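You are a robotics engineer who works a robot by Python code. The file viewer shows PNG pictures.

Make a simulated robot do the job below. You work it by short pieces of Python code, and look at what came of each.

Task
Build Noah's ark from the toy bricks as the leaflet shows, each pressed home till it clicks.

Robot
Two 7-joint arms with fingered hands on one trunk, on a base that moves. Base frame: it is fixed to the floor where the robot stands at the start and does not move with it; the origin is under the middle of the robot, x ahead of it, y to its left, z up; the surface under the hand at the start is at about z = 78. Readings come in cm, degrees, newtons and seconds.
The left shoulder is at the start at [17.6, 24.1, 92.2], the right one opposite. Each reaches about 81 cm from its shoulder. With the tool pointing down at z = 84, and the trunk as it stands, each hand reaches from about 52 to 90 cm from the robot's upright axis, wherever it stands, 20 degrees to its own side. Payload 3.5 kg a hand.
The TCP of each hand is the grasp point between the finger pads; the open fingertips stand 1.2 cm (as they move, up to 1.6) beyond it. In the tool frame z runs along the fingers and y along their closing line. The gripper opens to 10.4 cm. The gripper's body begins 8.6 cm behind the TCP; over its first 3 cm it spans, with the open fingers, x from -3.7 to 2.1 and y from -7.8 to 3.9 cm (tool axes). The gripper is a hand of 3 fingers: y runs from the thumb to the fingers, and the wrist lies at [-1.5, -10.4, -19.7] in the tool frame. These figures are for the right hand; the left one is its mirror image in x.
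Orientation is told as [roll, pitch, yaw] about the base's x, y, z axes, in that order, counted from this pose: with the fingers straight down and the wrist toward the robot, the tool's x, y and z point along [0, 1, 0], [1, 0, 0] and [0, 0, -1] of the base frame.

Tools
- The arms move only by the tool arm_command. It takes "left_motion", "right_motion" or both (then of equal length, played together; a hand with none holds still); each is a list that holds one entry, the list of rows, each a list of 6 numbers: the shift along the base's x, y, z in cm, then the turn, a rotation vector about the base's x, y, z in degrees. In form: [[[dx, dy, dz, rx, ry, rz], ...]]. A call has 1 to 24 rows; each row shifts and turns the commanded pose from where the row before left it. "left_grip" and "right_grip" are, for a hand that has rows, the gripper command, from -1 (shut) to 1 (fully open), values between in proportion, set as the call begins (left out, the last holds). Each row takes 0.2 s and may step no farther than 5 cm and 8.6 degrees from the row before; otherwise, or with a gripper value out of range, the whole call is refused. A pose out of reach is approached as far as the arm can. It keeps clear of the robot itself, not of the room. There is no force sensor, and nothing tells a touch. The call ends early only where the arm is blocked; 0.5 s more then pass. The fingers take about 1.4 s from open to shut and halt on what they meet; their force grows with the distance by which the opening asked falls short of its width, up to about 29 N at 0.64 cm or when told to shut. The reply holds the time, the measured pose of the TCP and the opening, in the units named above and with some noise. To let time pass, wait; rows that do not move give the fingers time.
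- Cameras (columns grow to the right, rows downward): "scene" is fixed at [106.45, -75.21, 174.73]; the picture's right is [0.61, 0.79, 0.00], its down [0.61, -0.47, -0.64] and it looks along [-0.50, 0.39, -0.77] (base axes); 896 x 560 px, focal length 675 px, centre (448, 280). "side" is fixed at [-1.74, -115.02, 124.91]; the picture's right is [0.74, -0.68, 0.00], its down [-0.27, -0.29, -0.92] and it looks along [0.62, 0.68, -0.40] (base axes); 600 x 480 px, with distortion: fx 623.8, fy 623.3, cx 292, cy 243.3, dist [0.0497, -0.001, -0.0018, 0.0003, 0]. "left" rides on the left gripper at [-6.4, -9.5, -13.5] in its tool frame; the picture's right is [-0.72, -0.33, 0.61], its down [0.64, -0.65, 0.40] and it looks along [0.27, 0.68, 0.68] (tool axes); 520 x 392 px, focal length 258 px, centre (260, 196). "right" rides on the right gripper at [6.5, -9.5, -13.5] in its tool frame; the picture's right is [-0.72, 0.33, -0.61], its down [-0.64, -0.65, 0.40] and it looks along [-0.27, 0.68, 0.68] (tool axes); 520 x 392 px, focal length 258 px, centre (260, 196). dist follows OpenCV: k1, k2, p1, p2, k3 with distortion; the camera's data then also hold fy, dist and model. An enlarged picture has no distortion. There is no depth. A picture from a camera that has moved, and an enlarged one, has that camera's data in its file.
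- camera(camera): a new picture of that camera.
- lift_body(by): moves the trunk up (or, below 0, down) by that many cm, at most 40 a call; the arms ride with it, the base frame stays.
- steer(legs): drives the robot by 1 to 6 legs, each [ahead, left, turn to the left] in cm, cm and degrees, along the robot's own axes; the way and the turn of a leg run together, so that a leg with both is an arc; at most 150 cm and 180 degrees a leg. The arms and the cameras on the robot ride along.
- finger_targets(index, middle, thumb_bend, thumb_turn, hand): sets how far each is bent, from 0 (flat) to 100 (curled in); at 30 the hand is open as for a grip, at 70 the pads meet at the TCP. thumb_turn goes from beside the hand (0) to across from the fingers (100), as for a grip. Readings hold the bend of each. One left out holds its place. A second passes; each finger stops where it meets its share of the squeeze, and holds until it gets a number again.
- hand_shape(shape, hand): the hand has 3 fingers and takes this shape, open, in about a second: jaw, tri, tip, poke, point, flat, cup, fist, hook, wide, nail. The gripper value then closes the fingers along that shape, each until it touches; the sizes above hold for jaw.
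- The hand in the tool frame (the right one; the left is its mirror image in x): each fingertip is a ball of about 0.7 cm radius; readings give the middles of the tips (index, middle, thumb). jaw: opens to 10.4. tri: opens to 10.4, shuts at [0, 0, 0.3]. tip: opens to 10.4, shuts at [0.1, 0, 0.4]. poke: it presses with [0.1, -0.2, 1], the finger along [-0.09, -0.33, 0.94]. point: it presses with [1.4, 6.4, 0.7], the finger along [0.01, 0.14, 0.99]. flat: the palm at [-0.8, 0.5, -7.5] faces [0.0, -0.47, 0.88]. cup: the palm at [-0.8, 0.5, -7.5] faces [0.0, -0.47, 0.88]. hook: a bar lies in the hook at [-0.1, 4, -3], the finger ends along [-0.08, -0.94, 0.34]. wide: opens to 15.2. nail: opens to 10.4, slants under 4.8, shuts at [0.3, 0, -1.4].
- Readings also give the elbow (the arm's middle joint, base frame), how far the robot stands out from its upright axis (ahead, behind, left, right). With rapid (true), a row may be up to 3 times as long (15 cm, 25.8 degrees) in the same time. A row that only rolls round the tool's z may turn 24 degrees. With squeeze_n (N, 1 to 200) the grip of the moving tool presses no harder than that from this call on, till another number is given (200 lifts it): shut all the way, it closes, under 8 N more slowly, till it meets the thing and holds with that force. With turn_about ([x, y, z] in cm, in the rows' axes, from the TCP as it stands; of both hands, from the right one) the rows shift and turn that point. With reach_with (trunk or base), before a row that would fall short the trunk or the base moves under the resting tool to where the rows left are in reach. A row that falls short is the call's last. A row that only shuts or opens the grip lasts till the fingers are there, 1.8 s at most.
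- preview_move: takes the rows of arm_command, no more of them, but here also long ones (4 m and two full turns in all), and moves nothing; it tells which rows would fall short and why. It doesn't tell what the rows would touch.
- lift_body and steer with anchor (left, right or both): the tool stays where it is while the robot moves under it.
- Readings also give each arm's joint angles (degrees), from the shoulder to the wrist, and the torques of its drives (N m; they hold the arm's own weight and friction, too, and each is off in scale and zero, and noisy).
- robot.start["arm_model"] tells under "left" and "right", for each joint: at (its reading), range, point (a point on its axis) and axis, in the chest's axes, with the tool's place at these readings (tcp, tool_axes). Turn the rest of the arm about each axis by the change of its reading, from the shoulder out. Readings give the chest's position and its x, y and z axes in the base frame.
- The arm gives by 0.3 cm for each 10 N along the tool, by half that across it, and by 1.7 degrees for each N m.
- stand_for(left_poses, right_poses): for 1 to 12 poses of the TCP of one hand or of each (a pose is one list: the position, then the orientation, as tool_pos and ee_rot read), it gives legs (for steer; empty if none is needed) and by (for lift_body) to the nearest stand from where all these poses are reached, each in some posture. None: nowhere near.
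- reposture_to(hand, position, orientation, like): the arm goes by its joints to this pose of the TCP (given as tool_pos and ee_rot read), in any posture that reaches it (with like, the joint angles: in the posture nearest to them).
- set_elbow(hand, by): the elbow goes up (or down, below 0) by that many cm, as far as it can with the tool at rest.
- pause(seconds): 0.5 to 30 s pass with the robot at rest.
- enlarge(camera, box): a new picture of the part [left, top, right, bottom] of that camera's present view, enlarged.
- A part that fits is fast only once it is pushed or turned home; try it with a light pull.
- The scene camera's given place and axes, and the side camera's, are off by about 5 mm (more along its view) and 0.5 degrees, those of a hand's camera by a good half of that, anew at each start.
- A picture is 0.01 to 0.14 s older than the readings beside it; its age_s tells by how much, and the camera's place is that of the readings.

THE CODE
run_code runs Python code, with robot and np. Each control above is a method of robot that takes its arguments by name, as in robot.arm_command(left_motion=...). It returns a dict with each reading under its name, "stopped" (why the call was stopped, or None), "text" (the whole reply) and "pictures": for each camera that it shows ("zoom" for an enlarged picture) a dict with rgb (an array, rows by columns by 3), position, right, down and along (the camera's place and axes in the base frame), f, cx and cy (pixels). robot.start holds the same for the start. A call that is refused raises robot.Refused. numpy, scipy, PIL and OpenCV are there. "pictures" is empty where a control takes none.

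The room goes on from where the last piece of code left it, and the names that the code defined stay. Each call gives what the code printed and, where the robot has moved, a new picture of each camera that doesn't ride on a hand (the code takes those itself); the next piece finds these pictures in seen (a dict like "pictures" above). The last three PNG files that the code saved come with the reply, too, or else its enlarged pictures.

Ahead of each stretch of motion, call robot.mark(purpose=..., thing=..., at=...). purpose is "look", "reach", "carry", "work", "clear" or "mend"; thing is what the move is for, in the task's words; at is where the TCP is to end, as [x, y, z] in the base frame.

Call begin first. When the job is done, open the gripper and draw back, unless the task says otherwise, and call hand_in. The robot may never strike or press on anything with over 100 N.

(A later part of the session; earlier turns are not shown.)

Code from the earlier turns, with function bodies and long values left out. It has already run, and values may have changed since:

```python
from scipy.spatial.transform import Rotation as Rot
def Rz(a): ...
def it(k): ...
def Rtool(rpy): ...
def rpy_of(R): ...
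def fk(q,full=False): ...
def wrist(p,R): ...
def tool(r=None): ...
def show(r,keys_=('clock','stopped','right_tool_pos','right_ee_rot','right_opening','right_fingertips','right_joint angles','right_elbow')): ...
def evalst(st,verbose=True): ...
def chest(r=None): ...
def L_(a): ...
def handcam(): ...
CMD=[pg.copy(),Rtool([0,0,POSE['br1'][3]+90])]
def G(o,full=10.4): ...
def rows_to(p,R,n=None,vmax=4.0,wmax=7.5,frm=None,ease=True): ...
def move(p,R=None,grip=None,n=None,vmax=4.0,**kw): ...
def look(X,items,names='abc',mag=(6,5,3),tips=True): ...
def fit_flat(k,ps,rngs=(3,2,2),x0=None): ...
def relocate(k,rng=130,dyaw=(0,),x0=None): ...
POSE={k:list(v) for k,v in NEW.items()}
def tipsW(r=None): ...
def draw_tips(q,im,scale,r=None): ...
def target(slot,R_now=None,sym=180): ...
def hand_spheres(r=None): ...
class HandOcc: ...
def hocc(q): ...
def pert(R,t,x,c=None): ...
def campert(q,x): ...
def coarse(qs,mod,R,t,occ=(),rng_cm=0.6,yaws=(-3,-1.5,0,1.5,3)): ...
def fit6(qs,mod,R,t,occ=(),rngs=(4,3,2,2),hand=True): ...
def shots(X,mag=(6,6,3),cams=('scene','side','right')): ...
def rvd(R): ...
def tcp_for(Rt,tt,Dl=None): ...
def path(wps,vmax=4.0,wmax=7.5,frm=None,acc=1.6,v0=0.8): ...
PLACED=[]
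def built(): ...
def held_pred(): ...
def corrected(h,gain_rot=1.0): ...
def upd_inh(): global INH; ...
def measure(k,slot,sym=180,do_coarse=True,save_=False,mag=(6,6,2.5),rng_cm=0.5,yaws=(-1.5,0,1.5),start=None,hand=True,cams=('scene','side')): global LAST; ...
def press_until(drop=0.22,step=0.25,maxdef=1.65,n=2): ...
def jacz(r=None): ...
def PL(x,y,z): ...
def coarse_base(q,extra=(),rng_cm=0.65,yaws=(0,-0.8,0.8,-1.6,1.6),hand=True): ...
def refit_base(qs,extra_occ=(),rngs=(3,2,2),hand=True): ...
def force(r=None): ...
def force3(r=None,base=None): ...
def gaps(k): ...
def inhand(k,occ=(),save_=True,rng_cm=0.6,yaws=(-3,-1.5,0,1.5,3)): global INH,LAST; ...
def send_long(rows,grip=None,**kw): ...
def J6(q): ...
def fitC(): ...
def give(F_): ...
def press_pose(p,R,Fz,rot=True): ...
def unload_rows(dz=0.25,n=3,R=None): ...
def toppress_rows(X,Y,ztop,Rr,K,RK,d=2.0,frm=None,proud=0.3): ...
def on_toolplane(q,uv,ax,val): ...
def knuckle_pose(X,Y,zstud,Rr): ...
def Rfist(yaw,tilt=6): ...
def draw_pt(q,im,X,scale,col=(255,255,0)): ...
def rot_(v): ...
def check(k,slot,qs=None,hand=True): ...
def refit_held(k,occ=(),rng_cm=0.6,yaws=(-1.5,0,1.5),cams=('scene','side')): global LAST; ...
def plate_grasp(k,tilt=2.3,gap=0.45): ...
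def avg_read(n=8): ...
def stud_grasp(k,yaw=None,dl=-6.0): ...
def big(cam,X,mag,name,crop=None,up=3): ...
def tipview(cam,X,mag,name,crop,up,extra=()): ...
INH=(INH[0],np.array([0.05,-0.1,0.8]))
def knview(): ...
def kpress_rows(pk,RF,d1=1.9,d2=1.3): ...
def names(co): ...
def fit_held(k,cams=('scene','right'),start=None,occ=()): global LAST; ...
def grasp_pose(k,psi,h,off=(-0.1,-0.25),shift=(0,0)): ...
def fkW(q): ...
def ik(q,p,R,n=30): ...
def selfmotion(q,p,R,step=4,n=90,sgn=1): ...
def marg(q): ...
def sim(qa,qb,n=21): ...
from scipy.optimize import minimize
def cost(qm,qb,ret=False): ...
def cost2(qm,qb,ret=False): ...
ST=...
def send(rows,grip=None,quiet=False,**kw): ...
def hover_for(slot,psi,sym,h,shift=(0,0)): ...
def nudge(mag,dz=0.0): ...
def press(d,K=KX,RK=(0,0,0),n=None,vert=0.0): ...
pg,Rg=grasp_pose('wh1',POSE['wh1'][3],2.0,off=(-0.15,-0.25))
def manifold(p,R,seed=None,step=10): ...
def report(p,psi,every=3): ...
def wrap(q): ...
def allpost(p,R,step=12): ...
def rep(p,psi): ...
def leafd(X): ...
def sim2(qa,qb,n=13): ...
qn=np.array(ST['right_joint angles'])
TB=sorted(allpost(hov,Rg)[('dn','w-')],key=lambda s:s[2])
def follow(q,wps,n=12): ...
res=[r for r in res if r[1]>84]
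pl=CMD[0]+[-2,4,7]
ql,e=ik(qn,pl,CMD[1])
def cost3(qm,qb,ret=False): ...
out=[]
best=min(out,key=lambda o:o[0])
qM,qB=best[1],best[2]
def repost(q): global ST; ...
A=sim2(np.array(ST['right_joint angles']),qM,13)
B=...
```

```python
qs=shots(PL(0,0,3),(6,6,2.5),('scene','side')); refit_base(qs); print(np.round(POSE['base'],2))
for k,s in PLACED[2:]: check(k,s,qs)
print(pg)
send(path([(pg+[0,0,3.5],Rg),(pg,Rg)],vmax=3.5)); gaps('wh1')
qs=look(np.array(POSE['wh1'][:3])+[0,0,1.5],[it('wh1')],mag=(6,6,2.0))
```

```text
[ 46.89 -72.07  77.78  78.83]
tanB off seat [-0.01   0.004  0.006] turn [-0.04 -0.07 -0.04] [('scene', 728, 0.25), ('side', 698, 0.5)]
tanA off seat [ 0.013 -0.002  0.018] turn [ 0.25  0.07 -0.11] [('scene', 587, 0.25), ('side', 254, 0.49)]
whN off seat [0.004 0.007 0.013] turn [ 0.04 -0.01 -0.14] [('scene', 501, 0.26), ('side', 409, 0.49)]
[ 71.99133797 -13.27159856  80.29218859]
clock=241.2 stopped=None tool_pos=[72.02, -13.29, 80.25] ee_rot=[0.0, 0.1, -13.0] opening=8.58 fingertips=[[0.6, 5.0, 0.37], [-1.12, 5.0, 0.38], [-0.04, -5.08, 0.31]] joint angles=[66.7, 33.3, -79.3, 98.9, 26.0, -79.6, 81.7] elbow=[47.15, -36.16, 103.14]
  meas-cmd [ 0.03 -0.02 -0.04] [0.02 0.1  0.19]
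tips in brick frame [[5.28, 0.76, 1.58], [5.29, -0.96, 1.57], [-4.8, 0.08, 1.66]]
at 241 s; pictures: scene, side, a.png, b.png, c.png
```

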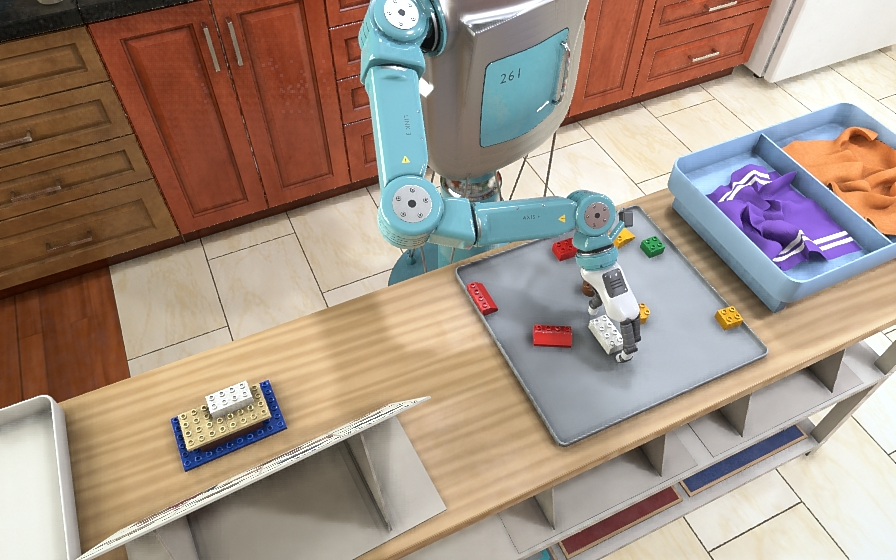

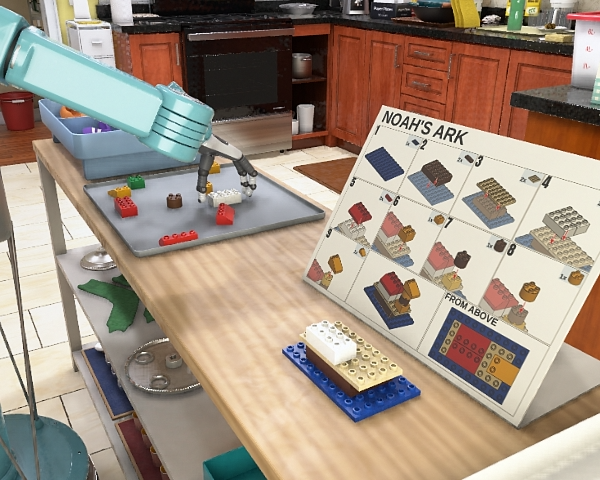

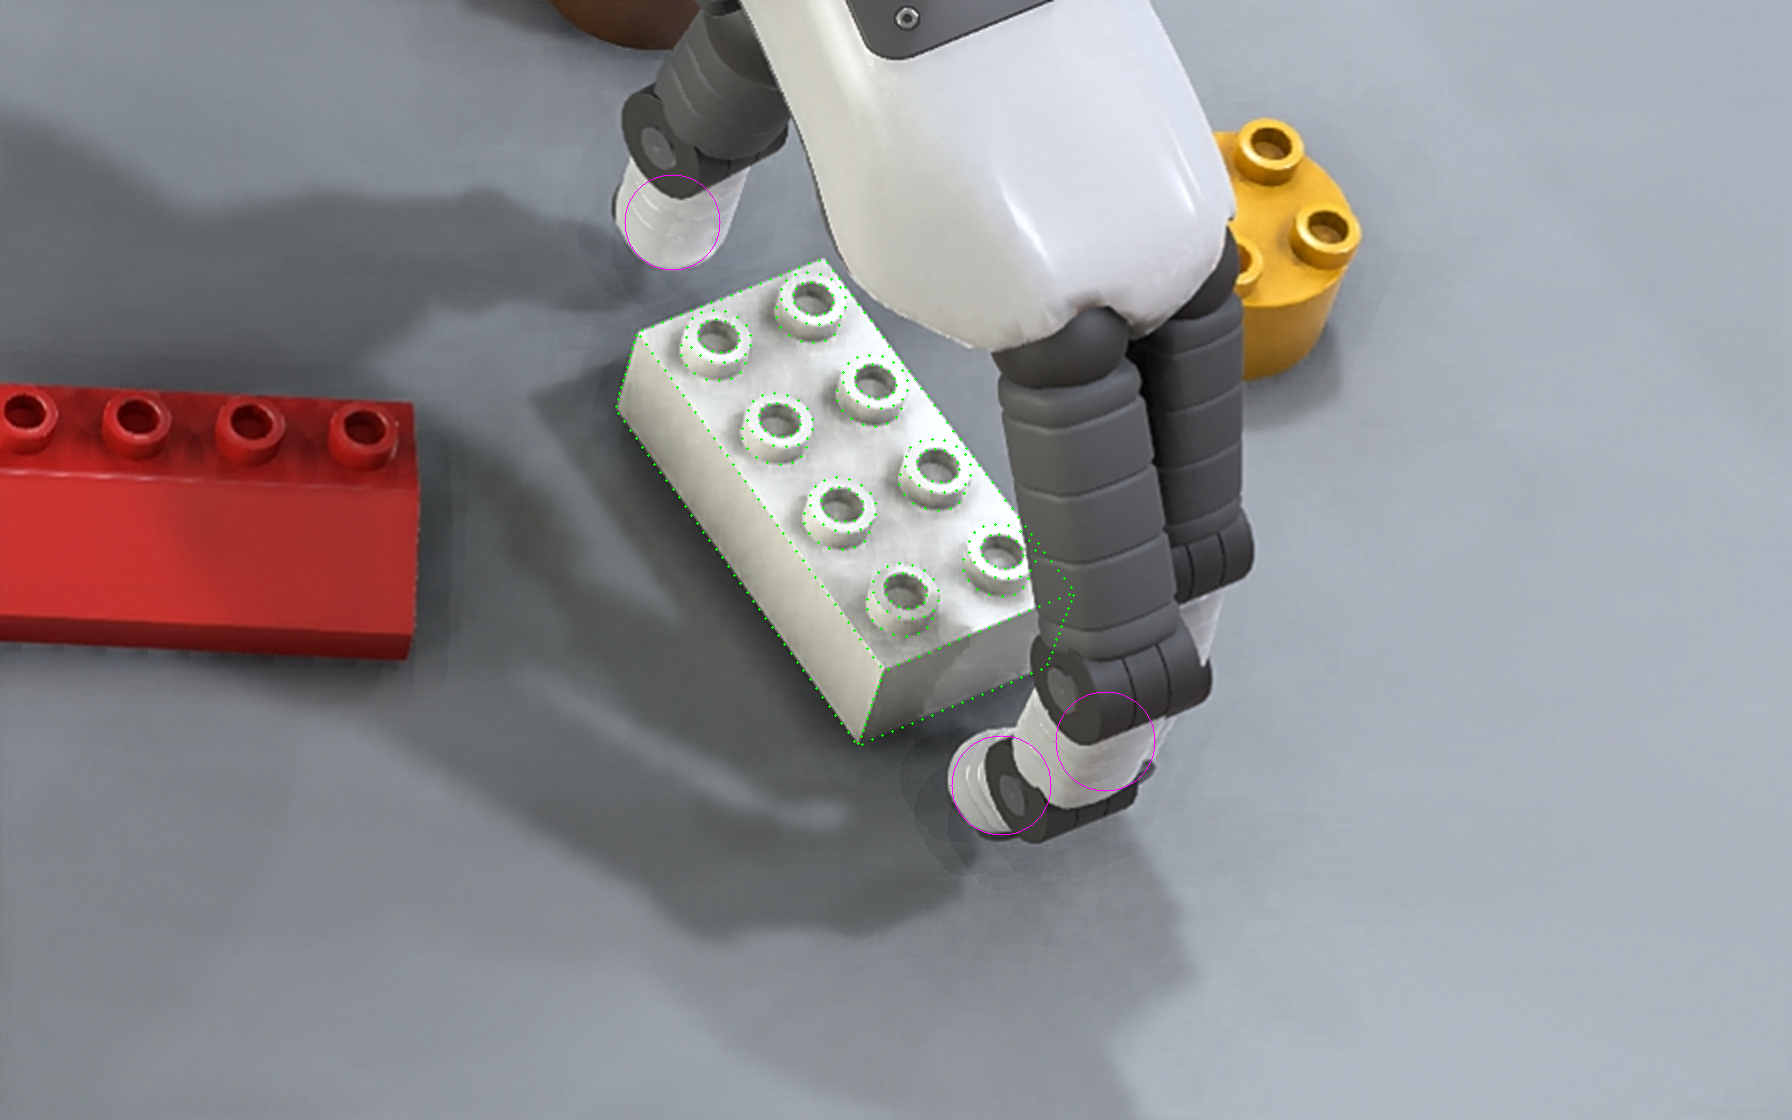

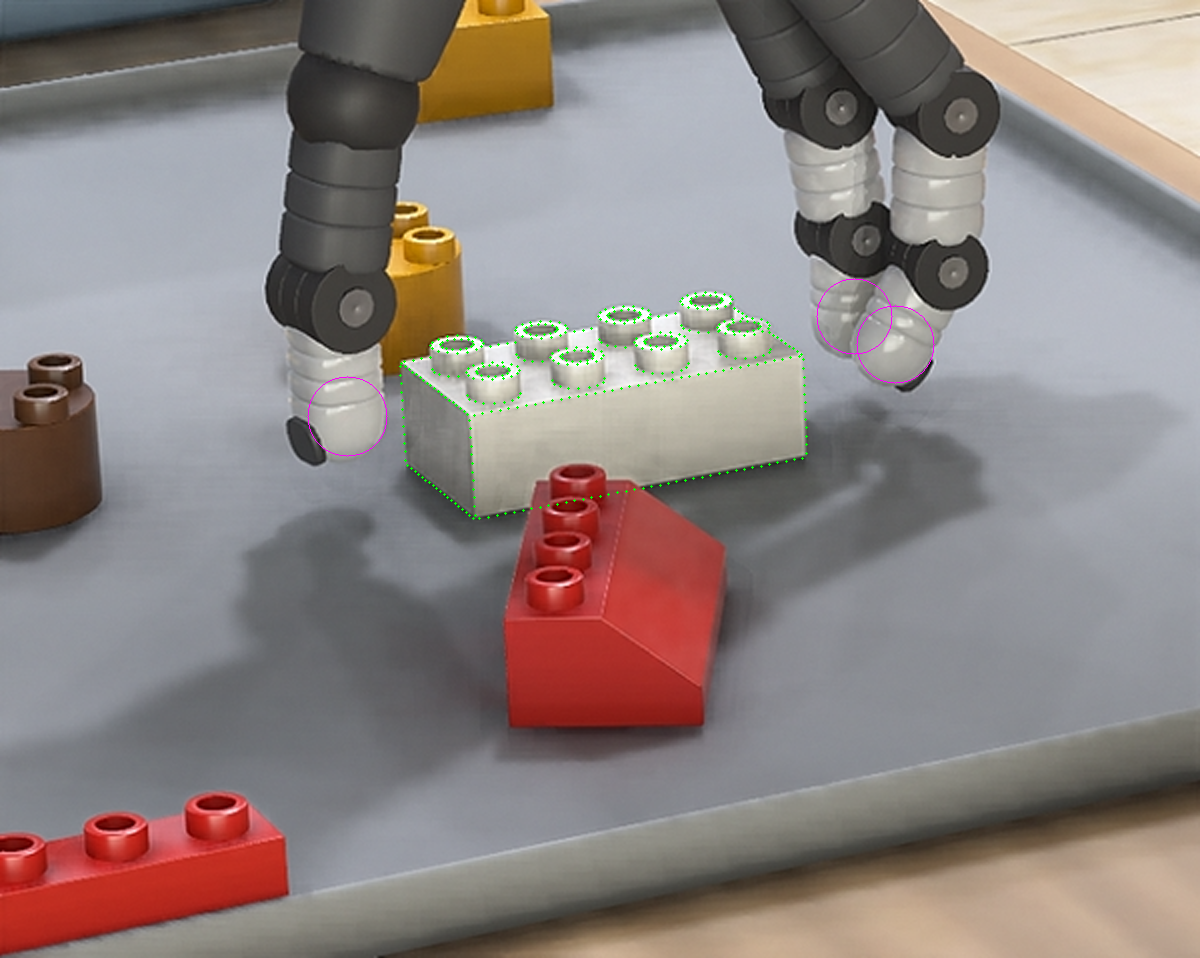

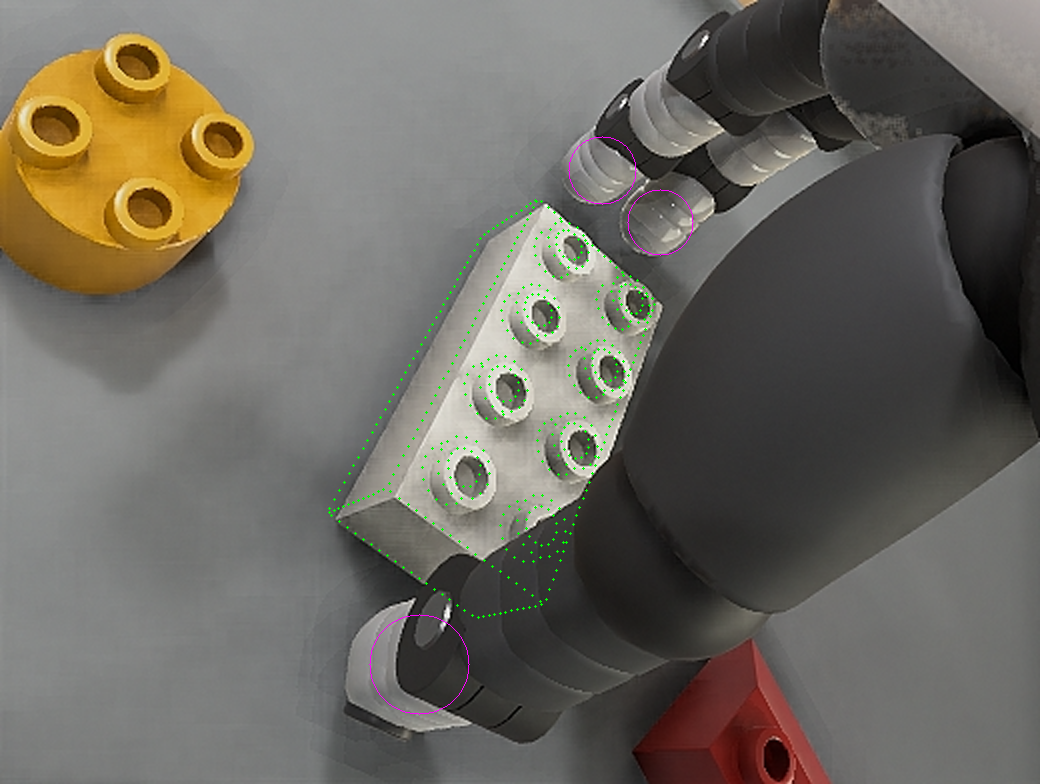

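```python
send([[0]*6],-1); gaps('wh1'); print(ST['right_bend'])
inhand('wh1',occ=[it('sl2')])
ph,Rh=hover_for('whF',-100,180,1.2,shift=(0,-0.5)); print(ph,rpy_of(Rh))
rows=path([(CMD[0]+[0,0,6.5],CMD[1]),((52,-45,89),Rtool([0,0,-50])),(ph+[0,2,4.5],Rh),(ph,Rh)],vmax=4.5)
print(len(rows),robot.preview_move(right_motion=[rows])['text'])
```

```text
clock=243.2 stopped=None tool_pos=[72.02, -13.32, 80.29] ee_rot=[0.0, 0.0, -13.0] opening=5.38 fingertips=[[0.61, 3.42, 0.37], [-1.07, 3.56, 0.44], [0.04, -3.79, 0.31]] joint angles=[66.7, 33.4, -79.3, 99.0, 25.9, -79.6, 81.8] elbow=[47.07, -36.15, 103.14]
  meas-cmd [ 0.03 -0.05 -0.  ] [-0.    0.    0.19]
tips in brick frame [[3.71, 0.73, 1.63], [3.85, -0.95, 1.56], [-3.5, 0.14, 1.69]]
[49.0, 49.0, 49.0, 100.0]
moved by [ 0.06 -0.03  0.02] [ 0.14 -0.27  0.18] [('scene', 386, 0.25), ('side', 410, 0.26)] [0.01 0.01 0.01 0.32 0.23 0.21]
in hand [-0.13 -0.22  1.98]
[ 49.1955116  -71.32852146  84.27901933] [  -0.19574327    0.22960992 -101.15532548]
20 every row is in reach
right fingertips at the last pose, as now bent (base frame): [[49.1, -74.8, 83.9], [47.4, -74.6, 83.9], [49.9, -67.6, 84.0]]
at 243 s; pictures: scene, side, a.png, b.png, c.png
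```

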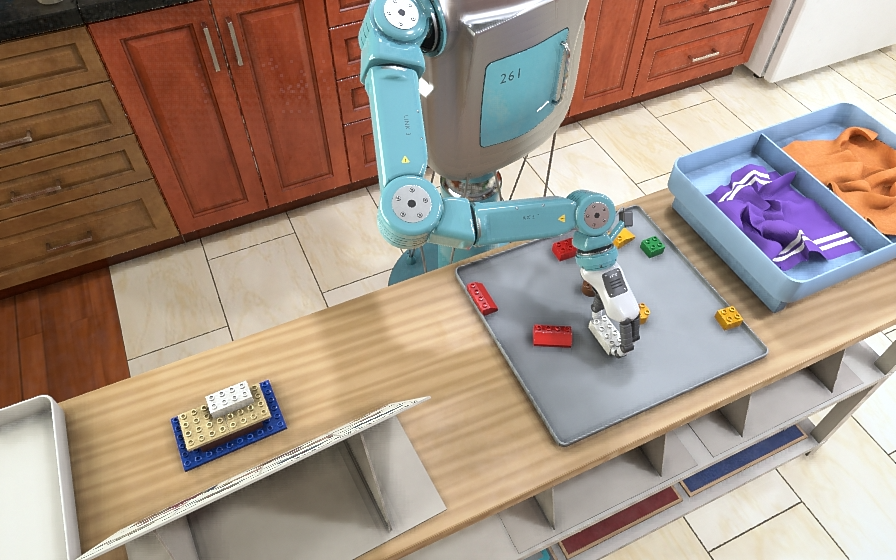

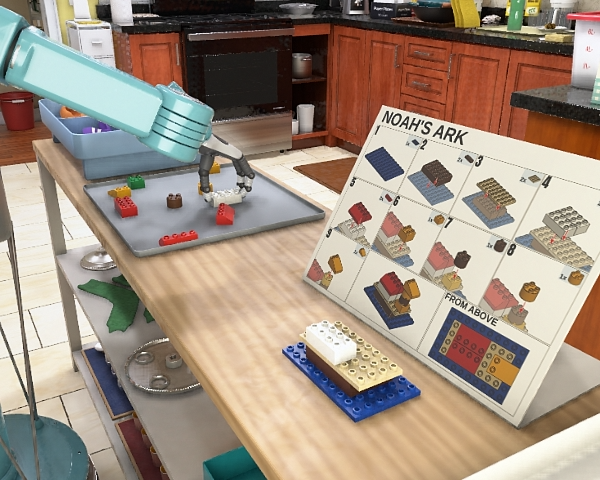

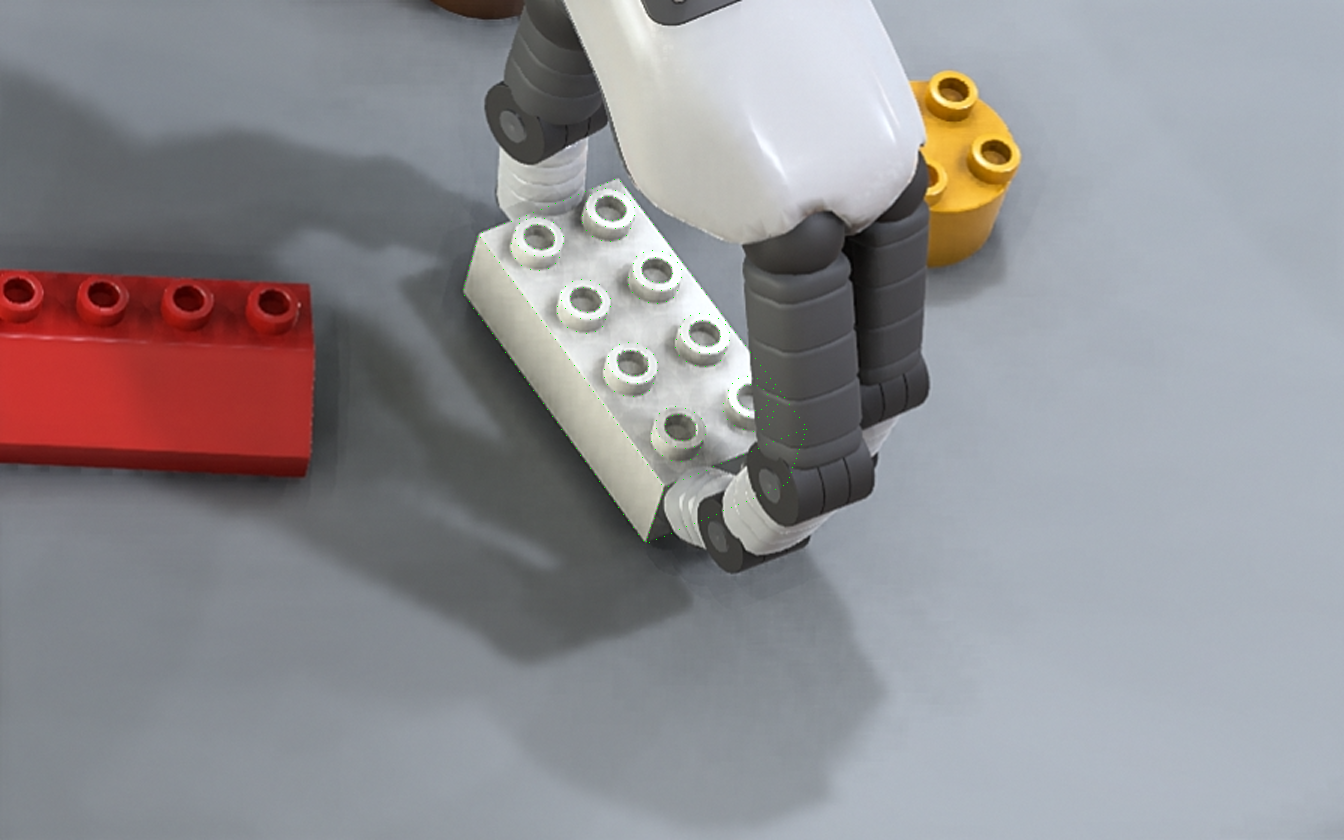

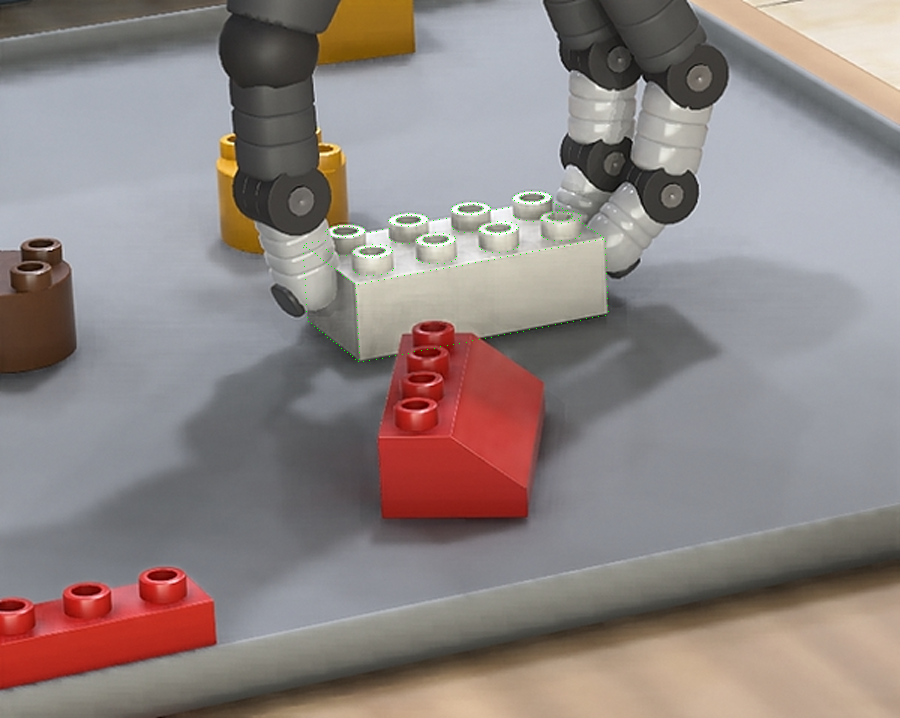

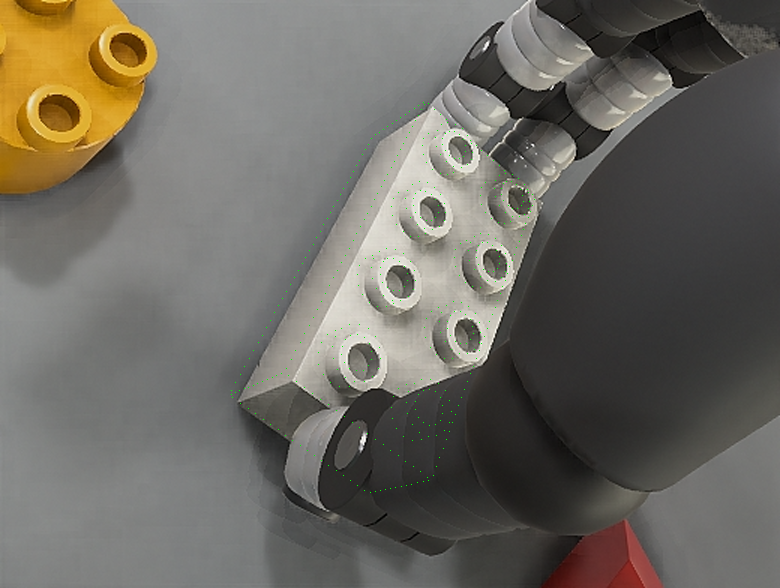

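```python
ph,Rh=hover_for('whF',-100,180,1.1,shift=(0,-0.7))
robot.mark(purpose='carry',thing='white 2x4 brick',at=L_(ph))
rows=path([(CMD[0]+[0,0,6.5],CMD[1]),((52,-45,89),Rtool([0,0,-50])),(ph+[0.5,1.5,5],Rh),(ph,Rh)],vmax=4.5)
send(rows); t0=np.array(ST['right_joint torques'])
R,t,Rt,tt=measure('wh1','whF',save_=True); upd_inh(); print(np.round(INH[1],2))
```

```text
clock=247.6 stopped=None tool_pos=[49.54, -71.46, 84.21] ee_rot=[-0.3, 0.3, -101.3] opening=5.09 fingertips=[[0.64, 3.56, 0.46], [-1.07, 3.56, 0.44], [0.03, -3.72, 0.35]] joint angles=[56.0, 91.0, -73.8, 78.4, 56.5, -68.1, 104.3] elbow=[26.52, -52.17, 116.0]
  meas-cmd [ 0.15 -0.09  0.03] [ 0.09  0.09 -0.14]
base moved [ 0.01  0.01  0.   -0.02] 0.35 | held-seat [-0.276 -0.613  1.055] turn [ 0.57 -0.08 -0.55] [('scene', 462, 0.26), ('side', 351, 0.48)] sd [0.18 0.26 0.14]
[-0.37 -0.01  2.06]
at 248 s; pictures: scene, side, a.png, b.png
```

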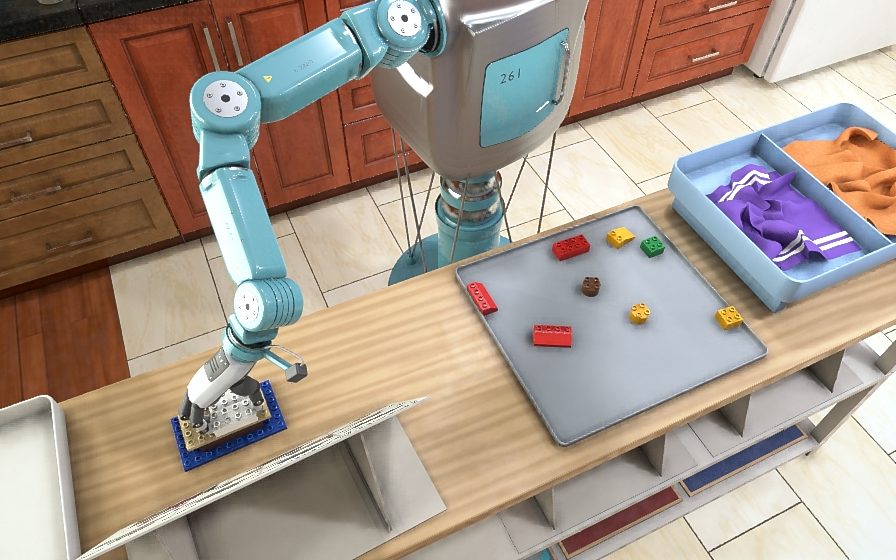

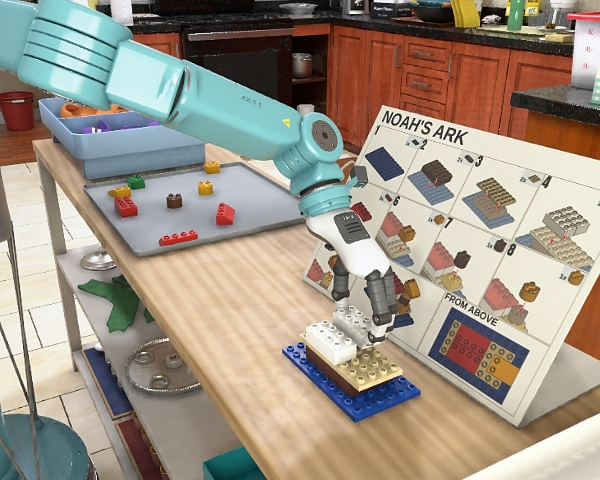

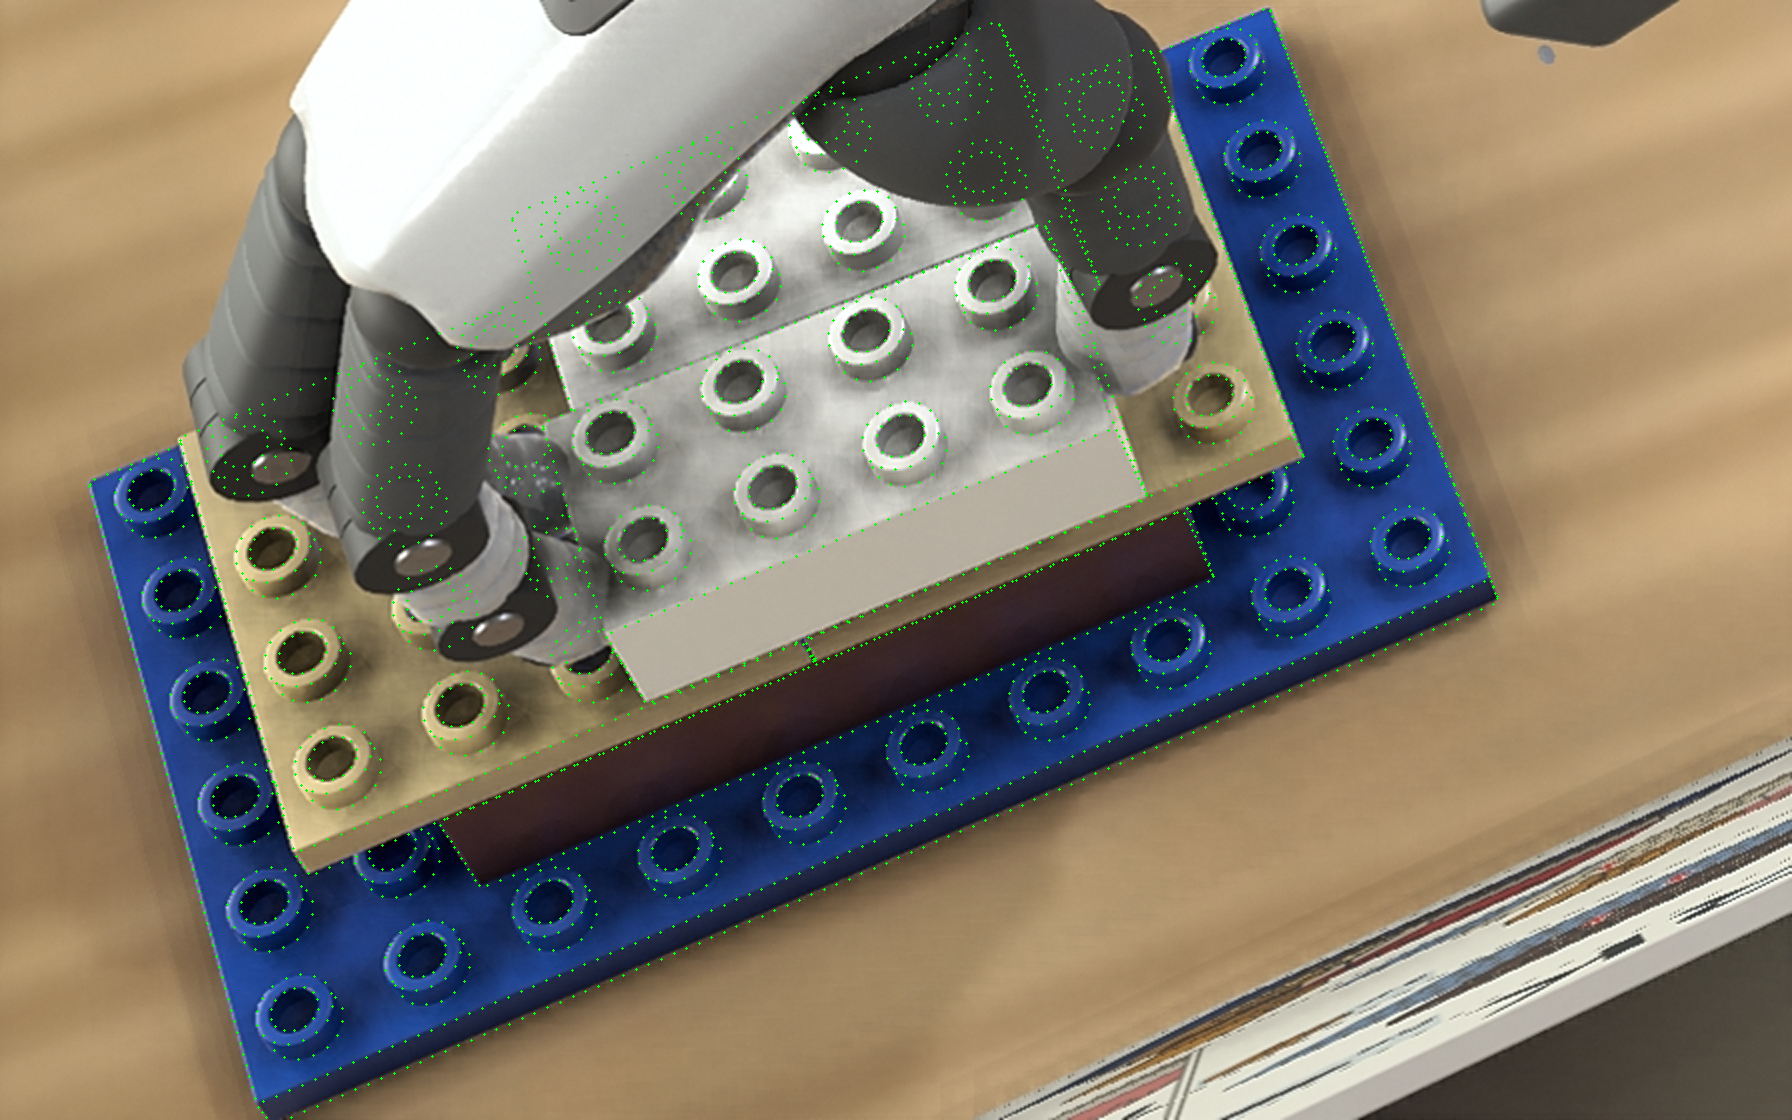

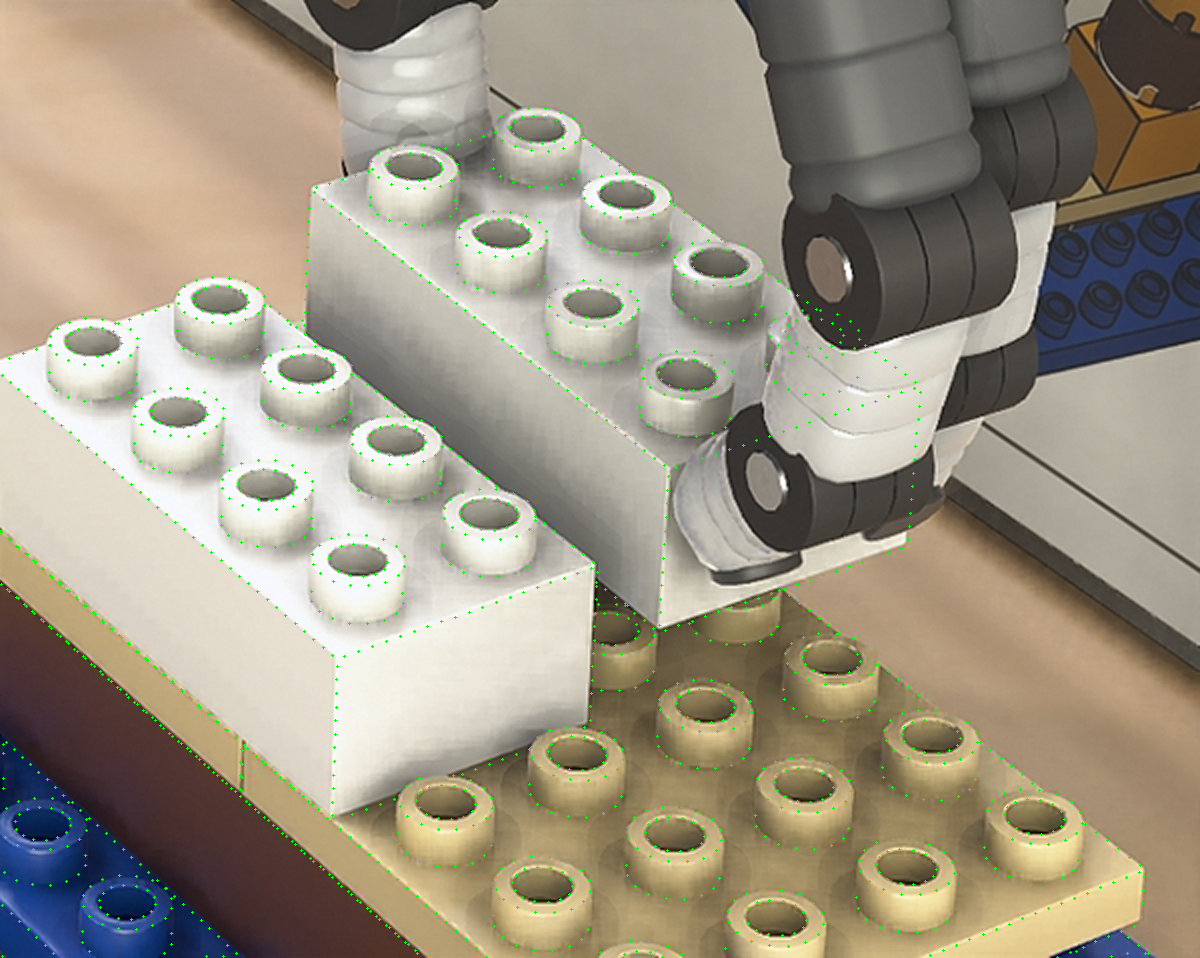

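```python
Rp=Rz(POSE['base'][3])
p_,R_=corrected(0.62); e=tool()[0]-CMD[0]
p_=p_+0.4*e+Rp@np.array([0,-0.05,0])
send(rows_to(p_,R_,n=3)); t0=np.array(ST['right_joint torques'])
R,t,Rt,tt=measure('wh1','whF',save_=True); upd_inh(); print(np.round(INH[1],2)); print(give([0,0,30]))
```

```text
clock=248.4 stopped=None tool_pos=[48.98, -71.06, 83.76] ee_rot=[0.2, 0.0, -100.9] opening=5.09 fingertips=[[0.64, 3.56, 0.46], [-1.07, 3.56, 0.44], [0.03, -3.72, 0.35]] joint angles=[55.0, 92.1, -74.8, 80.6, 55.8, -66.6, 106.5] elbow=[26.05, -52.15, 116.22]
  meas-cmd [ 0.05 -0.04  0.  ] [-0.11  0.19 -0.3 ]
base moved [-0.  0.  0.  0.] 0.5 | held-seat [-0.072 -0.071  0.608] turn [ 0.34  0.16 -0.06] [('scene', 451, 0.26), ('side', 324, 0.48)] sd [0.18 0.26 0.13]
[-0.3   0.06  2.05]
(array([ 0.03038908, -0.87628951,  1.02561347]), array([-1.06844368, -0.95245326, -0.68545443]))
at 248 s; pictures: scene, side, a.png, b.png
```

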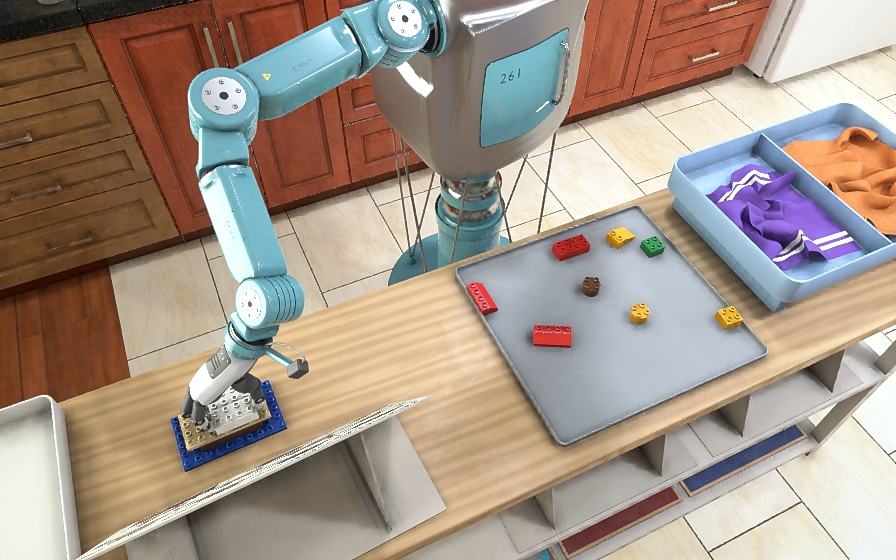

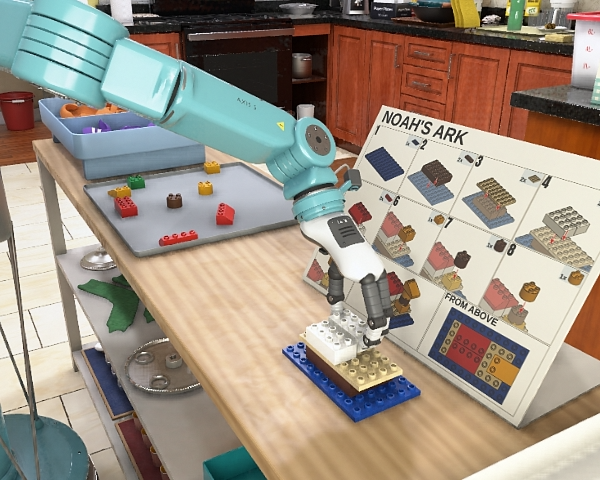

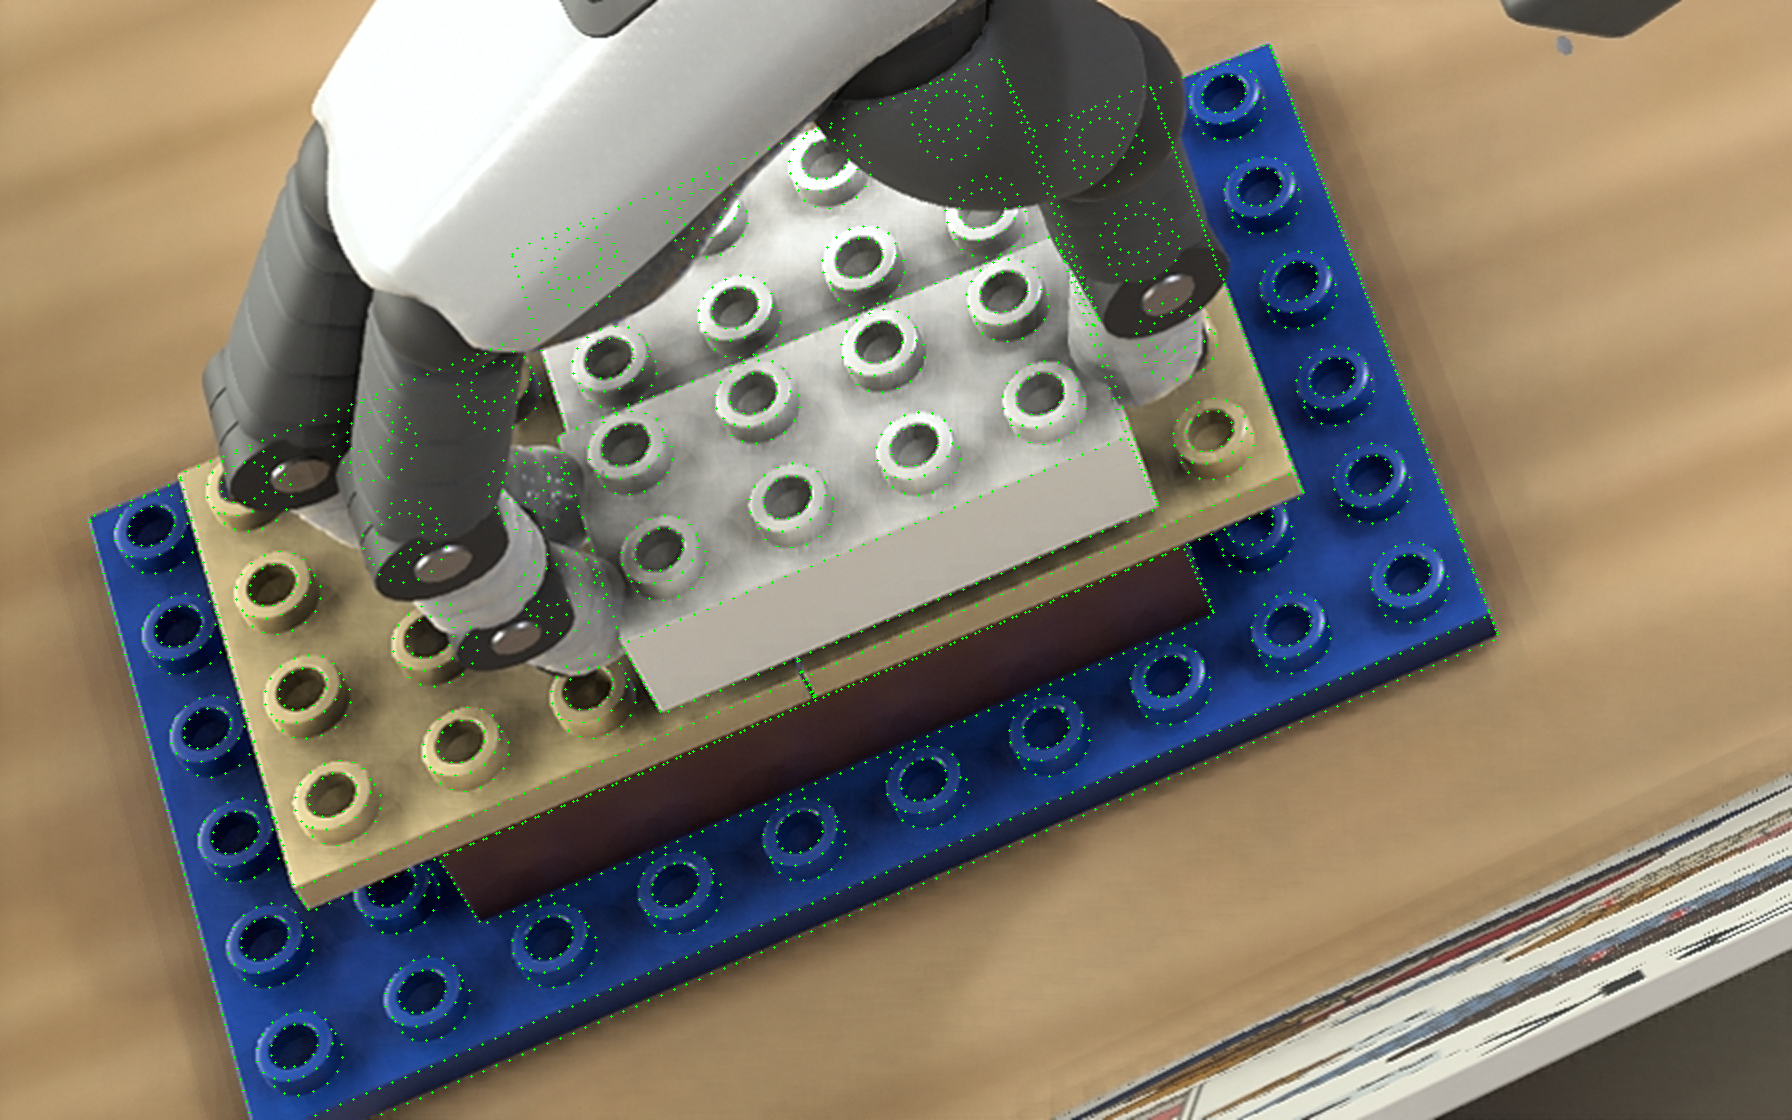

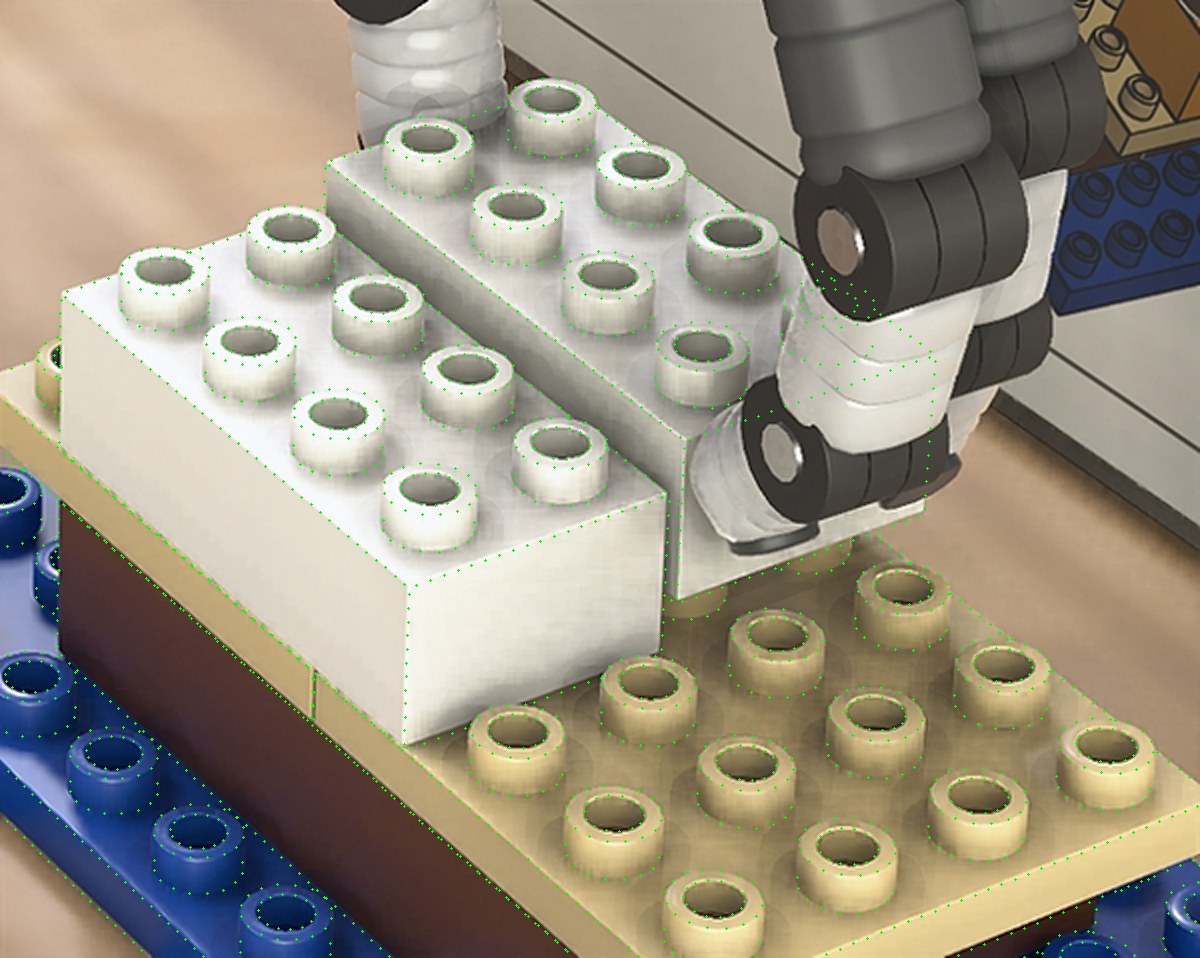

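```python
KU=np.array([-0.03,0.25,-1])
p_,R_=corrected(0.55,0.5); p2,R2=corrected(0.35,0.5)
rows=rows_to(p_,R_,n=2,ease=False)+rows_to(p2+0.25*KU,R2,n=2,frm=(p_,R_),ease=False)
send(rows); print(force3())
R,t,Rt,tt=measure('wh1','whF',save_=True); upd_inh(); print(np.round(INH[1],2))
```

```text
clock=249.5 stopped=None tool_pos=[48.76, -70.98, 83.55] ee_rot=[0.5, 0.2, -100.6] opening=5.08 fingertips=[[0.64, 3.56, 0.46], [-1.07, 3.56, 0.44], [0.03, -3.72, 0.35]] joint angles=[54.5, 92.3, -75.1, 80.8, 55.9, -65.6, 107.0] elbow=[25.79, -52.28, 115.98]
  meas-cmd [-0.1  -0.11  0.3 ] [-0.02  0.04 -0.03]
(array([ 0.8, -0.8,  4.3]), array([ 0.19, -0.14, -0.31,  0.23, -0.15, -0.05,  0.01]))
base moved [0.02 0.01 0.   0.33] 0.48 | held-seat [-0.002  0.015  0.36 ] turn [-0.44 -0.17  0.08] [('scene', 463, 0.25), ('side', 315, 0.5)] sd [0.18 0.27 0.13]
[-0.16  0.    2.09]
at 249 s; pictures: scene, side, a.png, b.png
```

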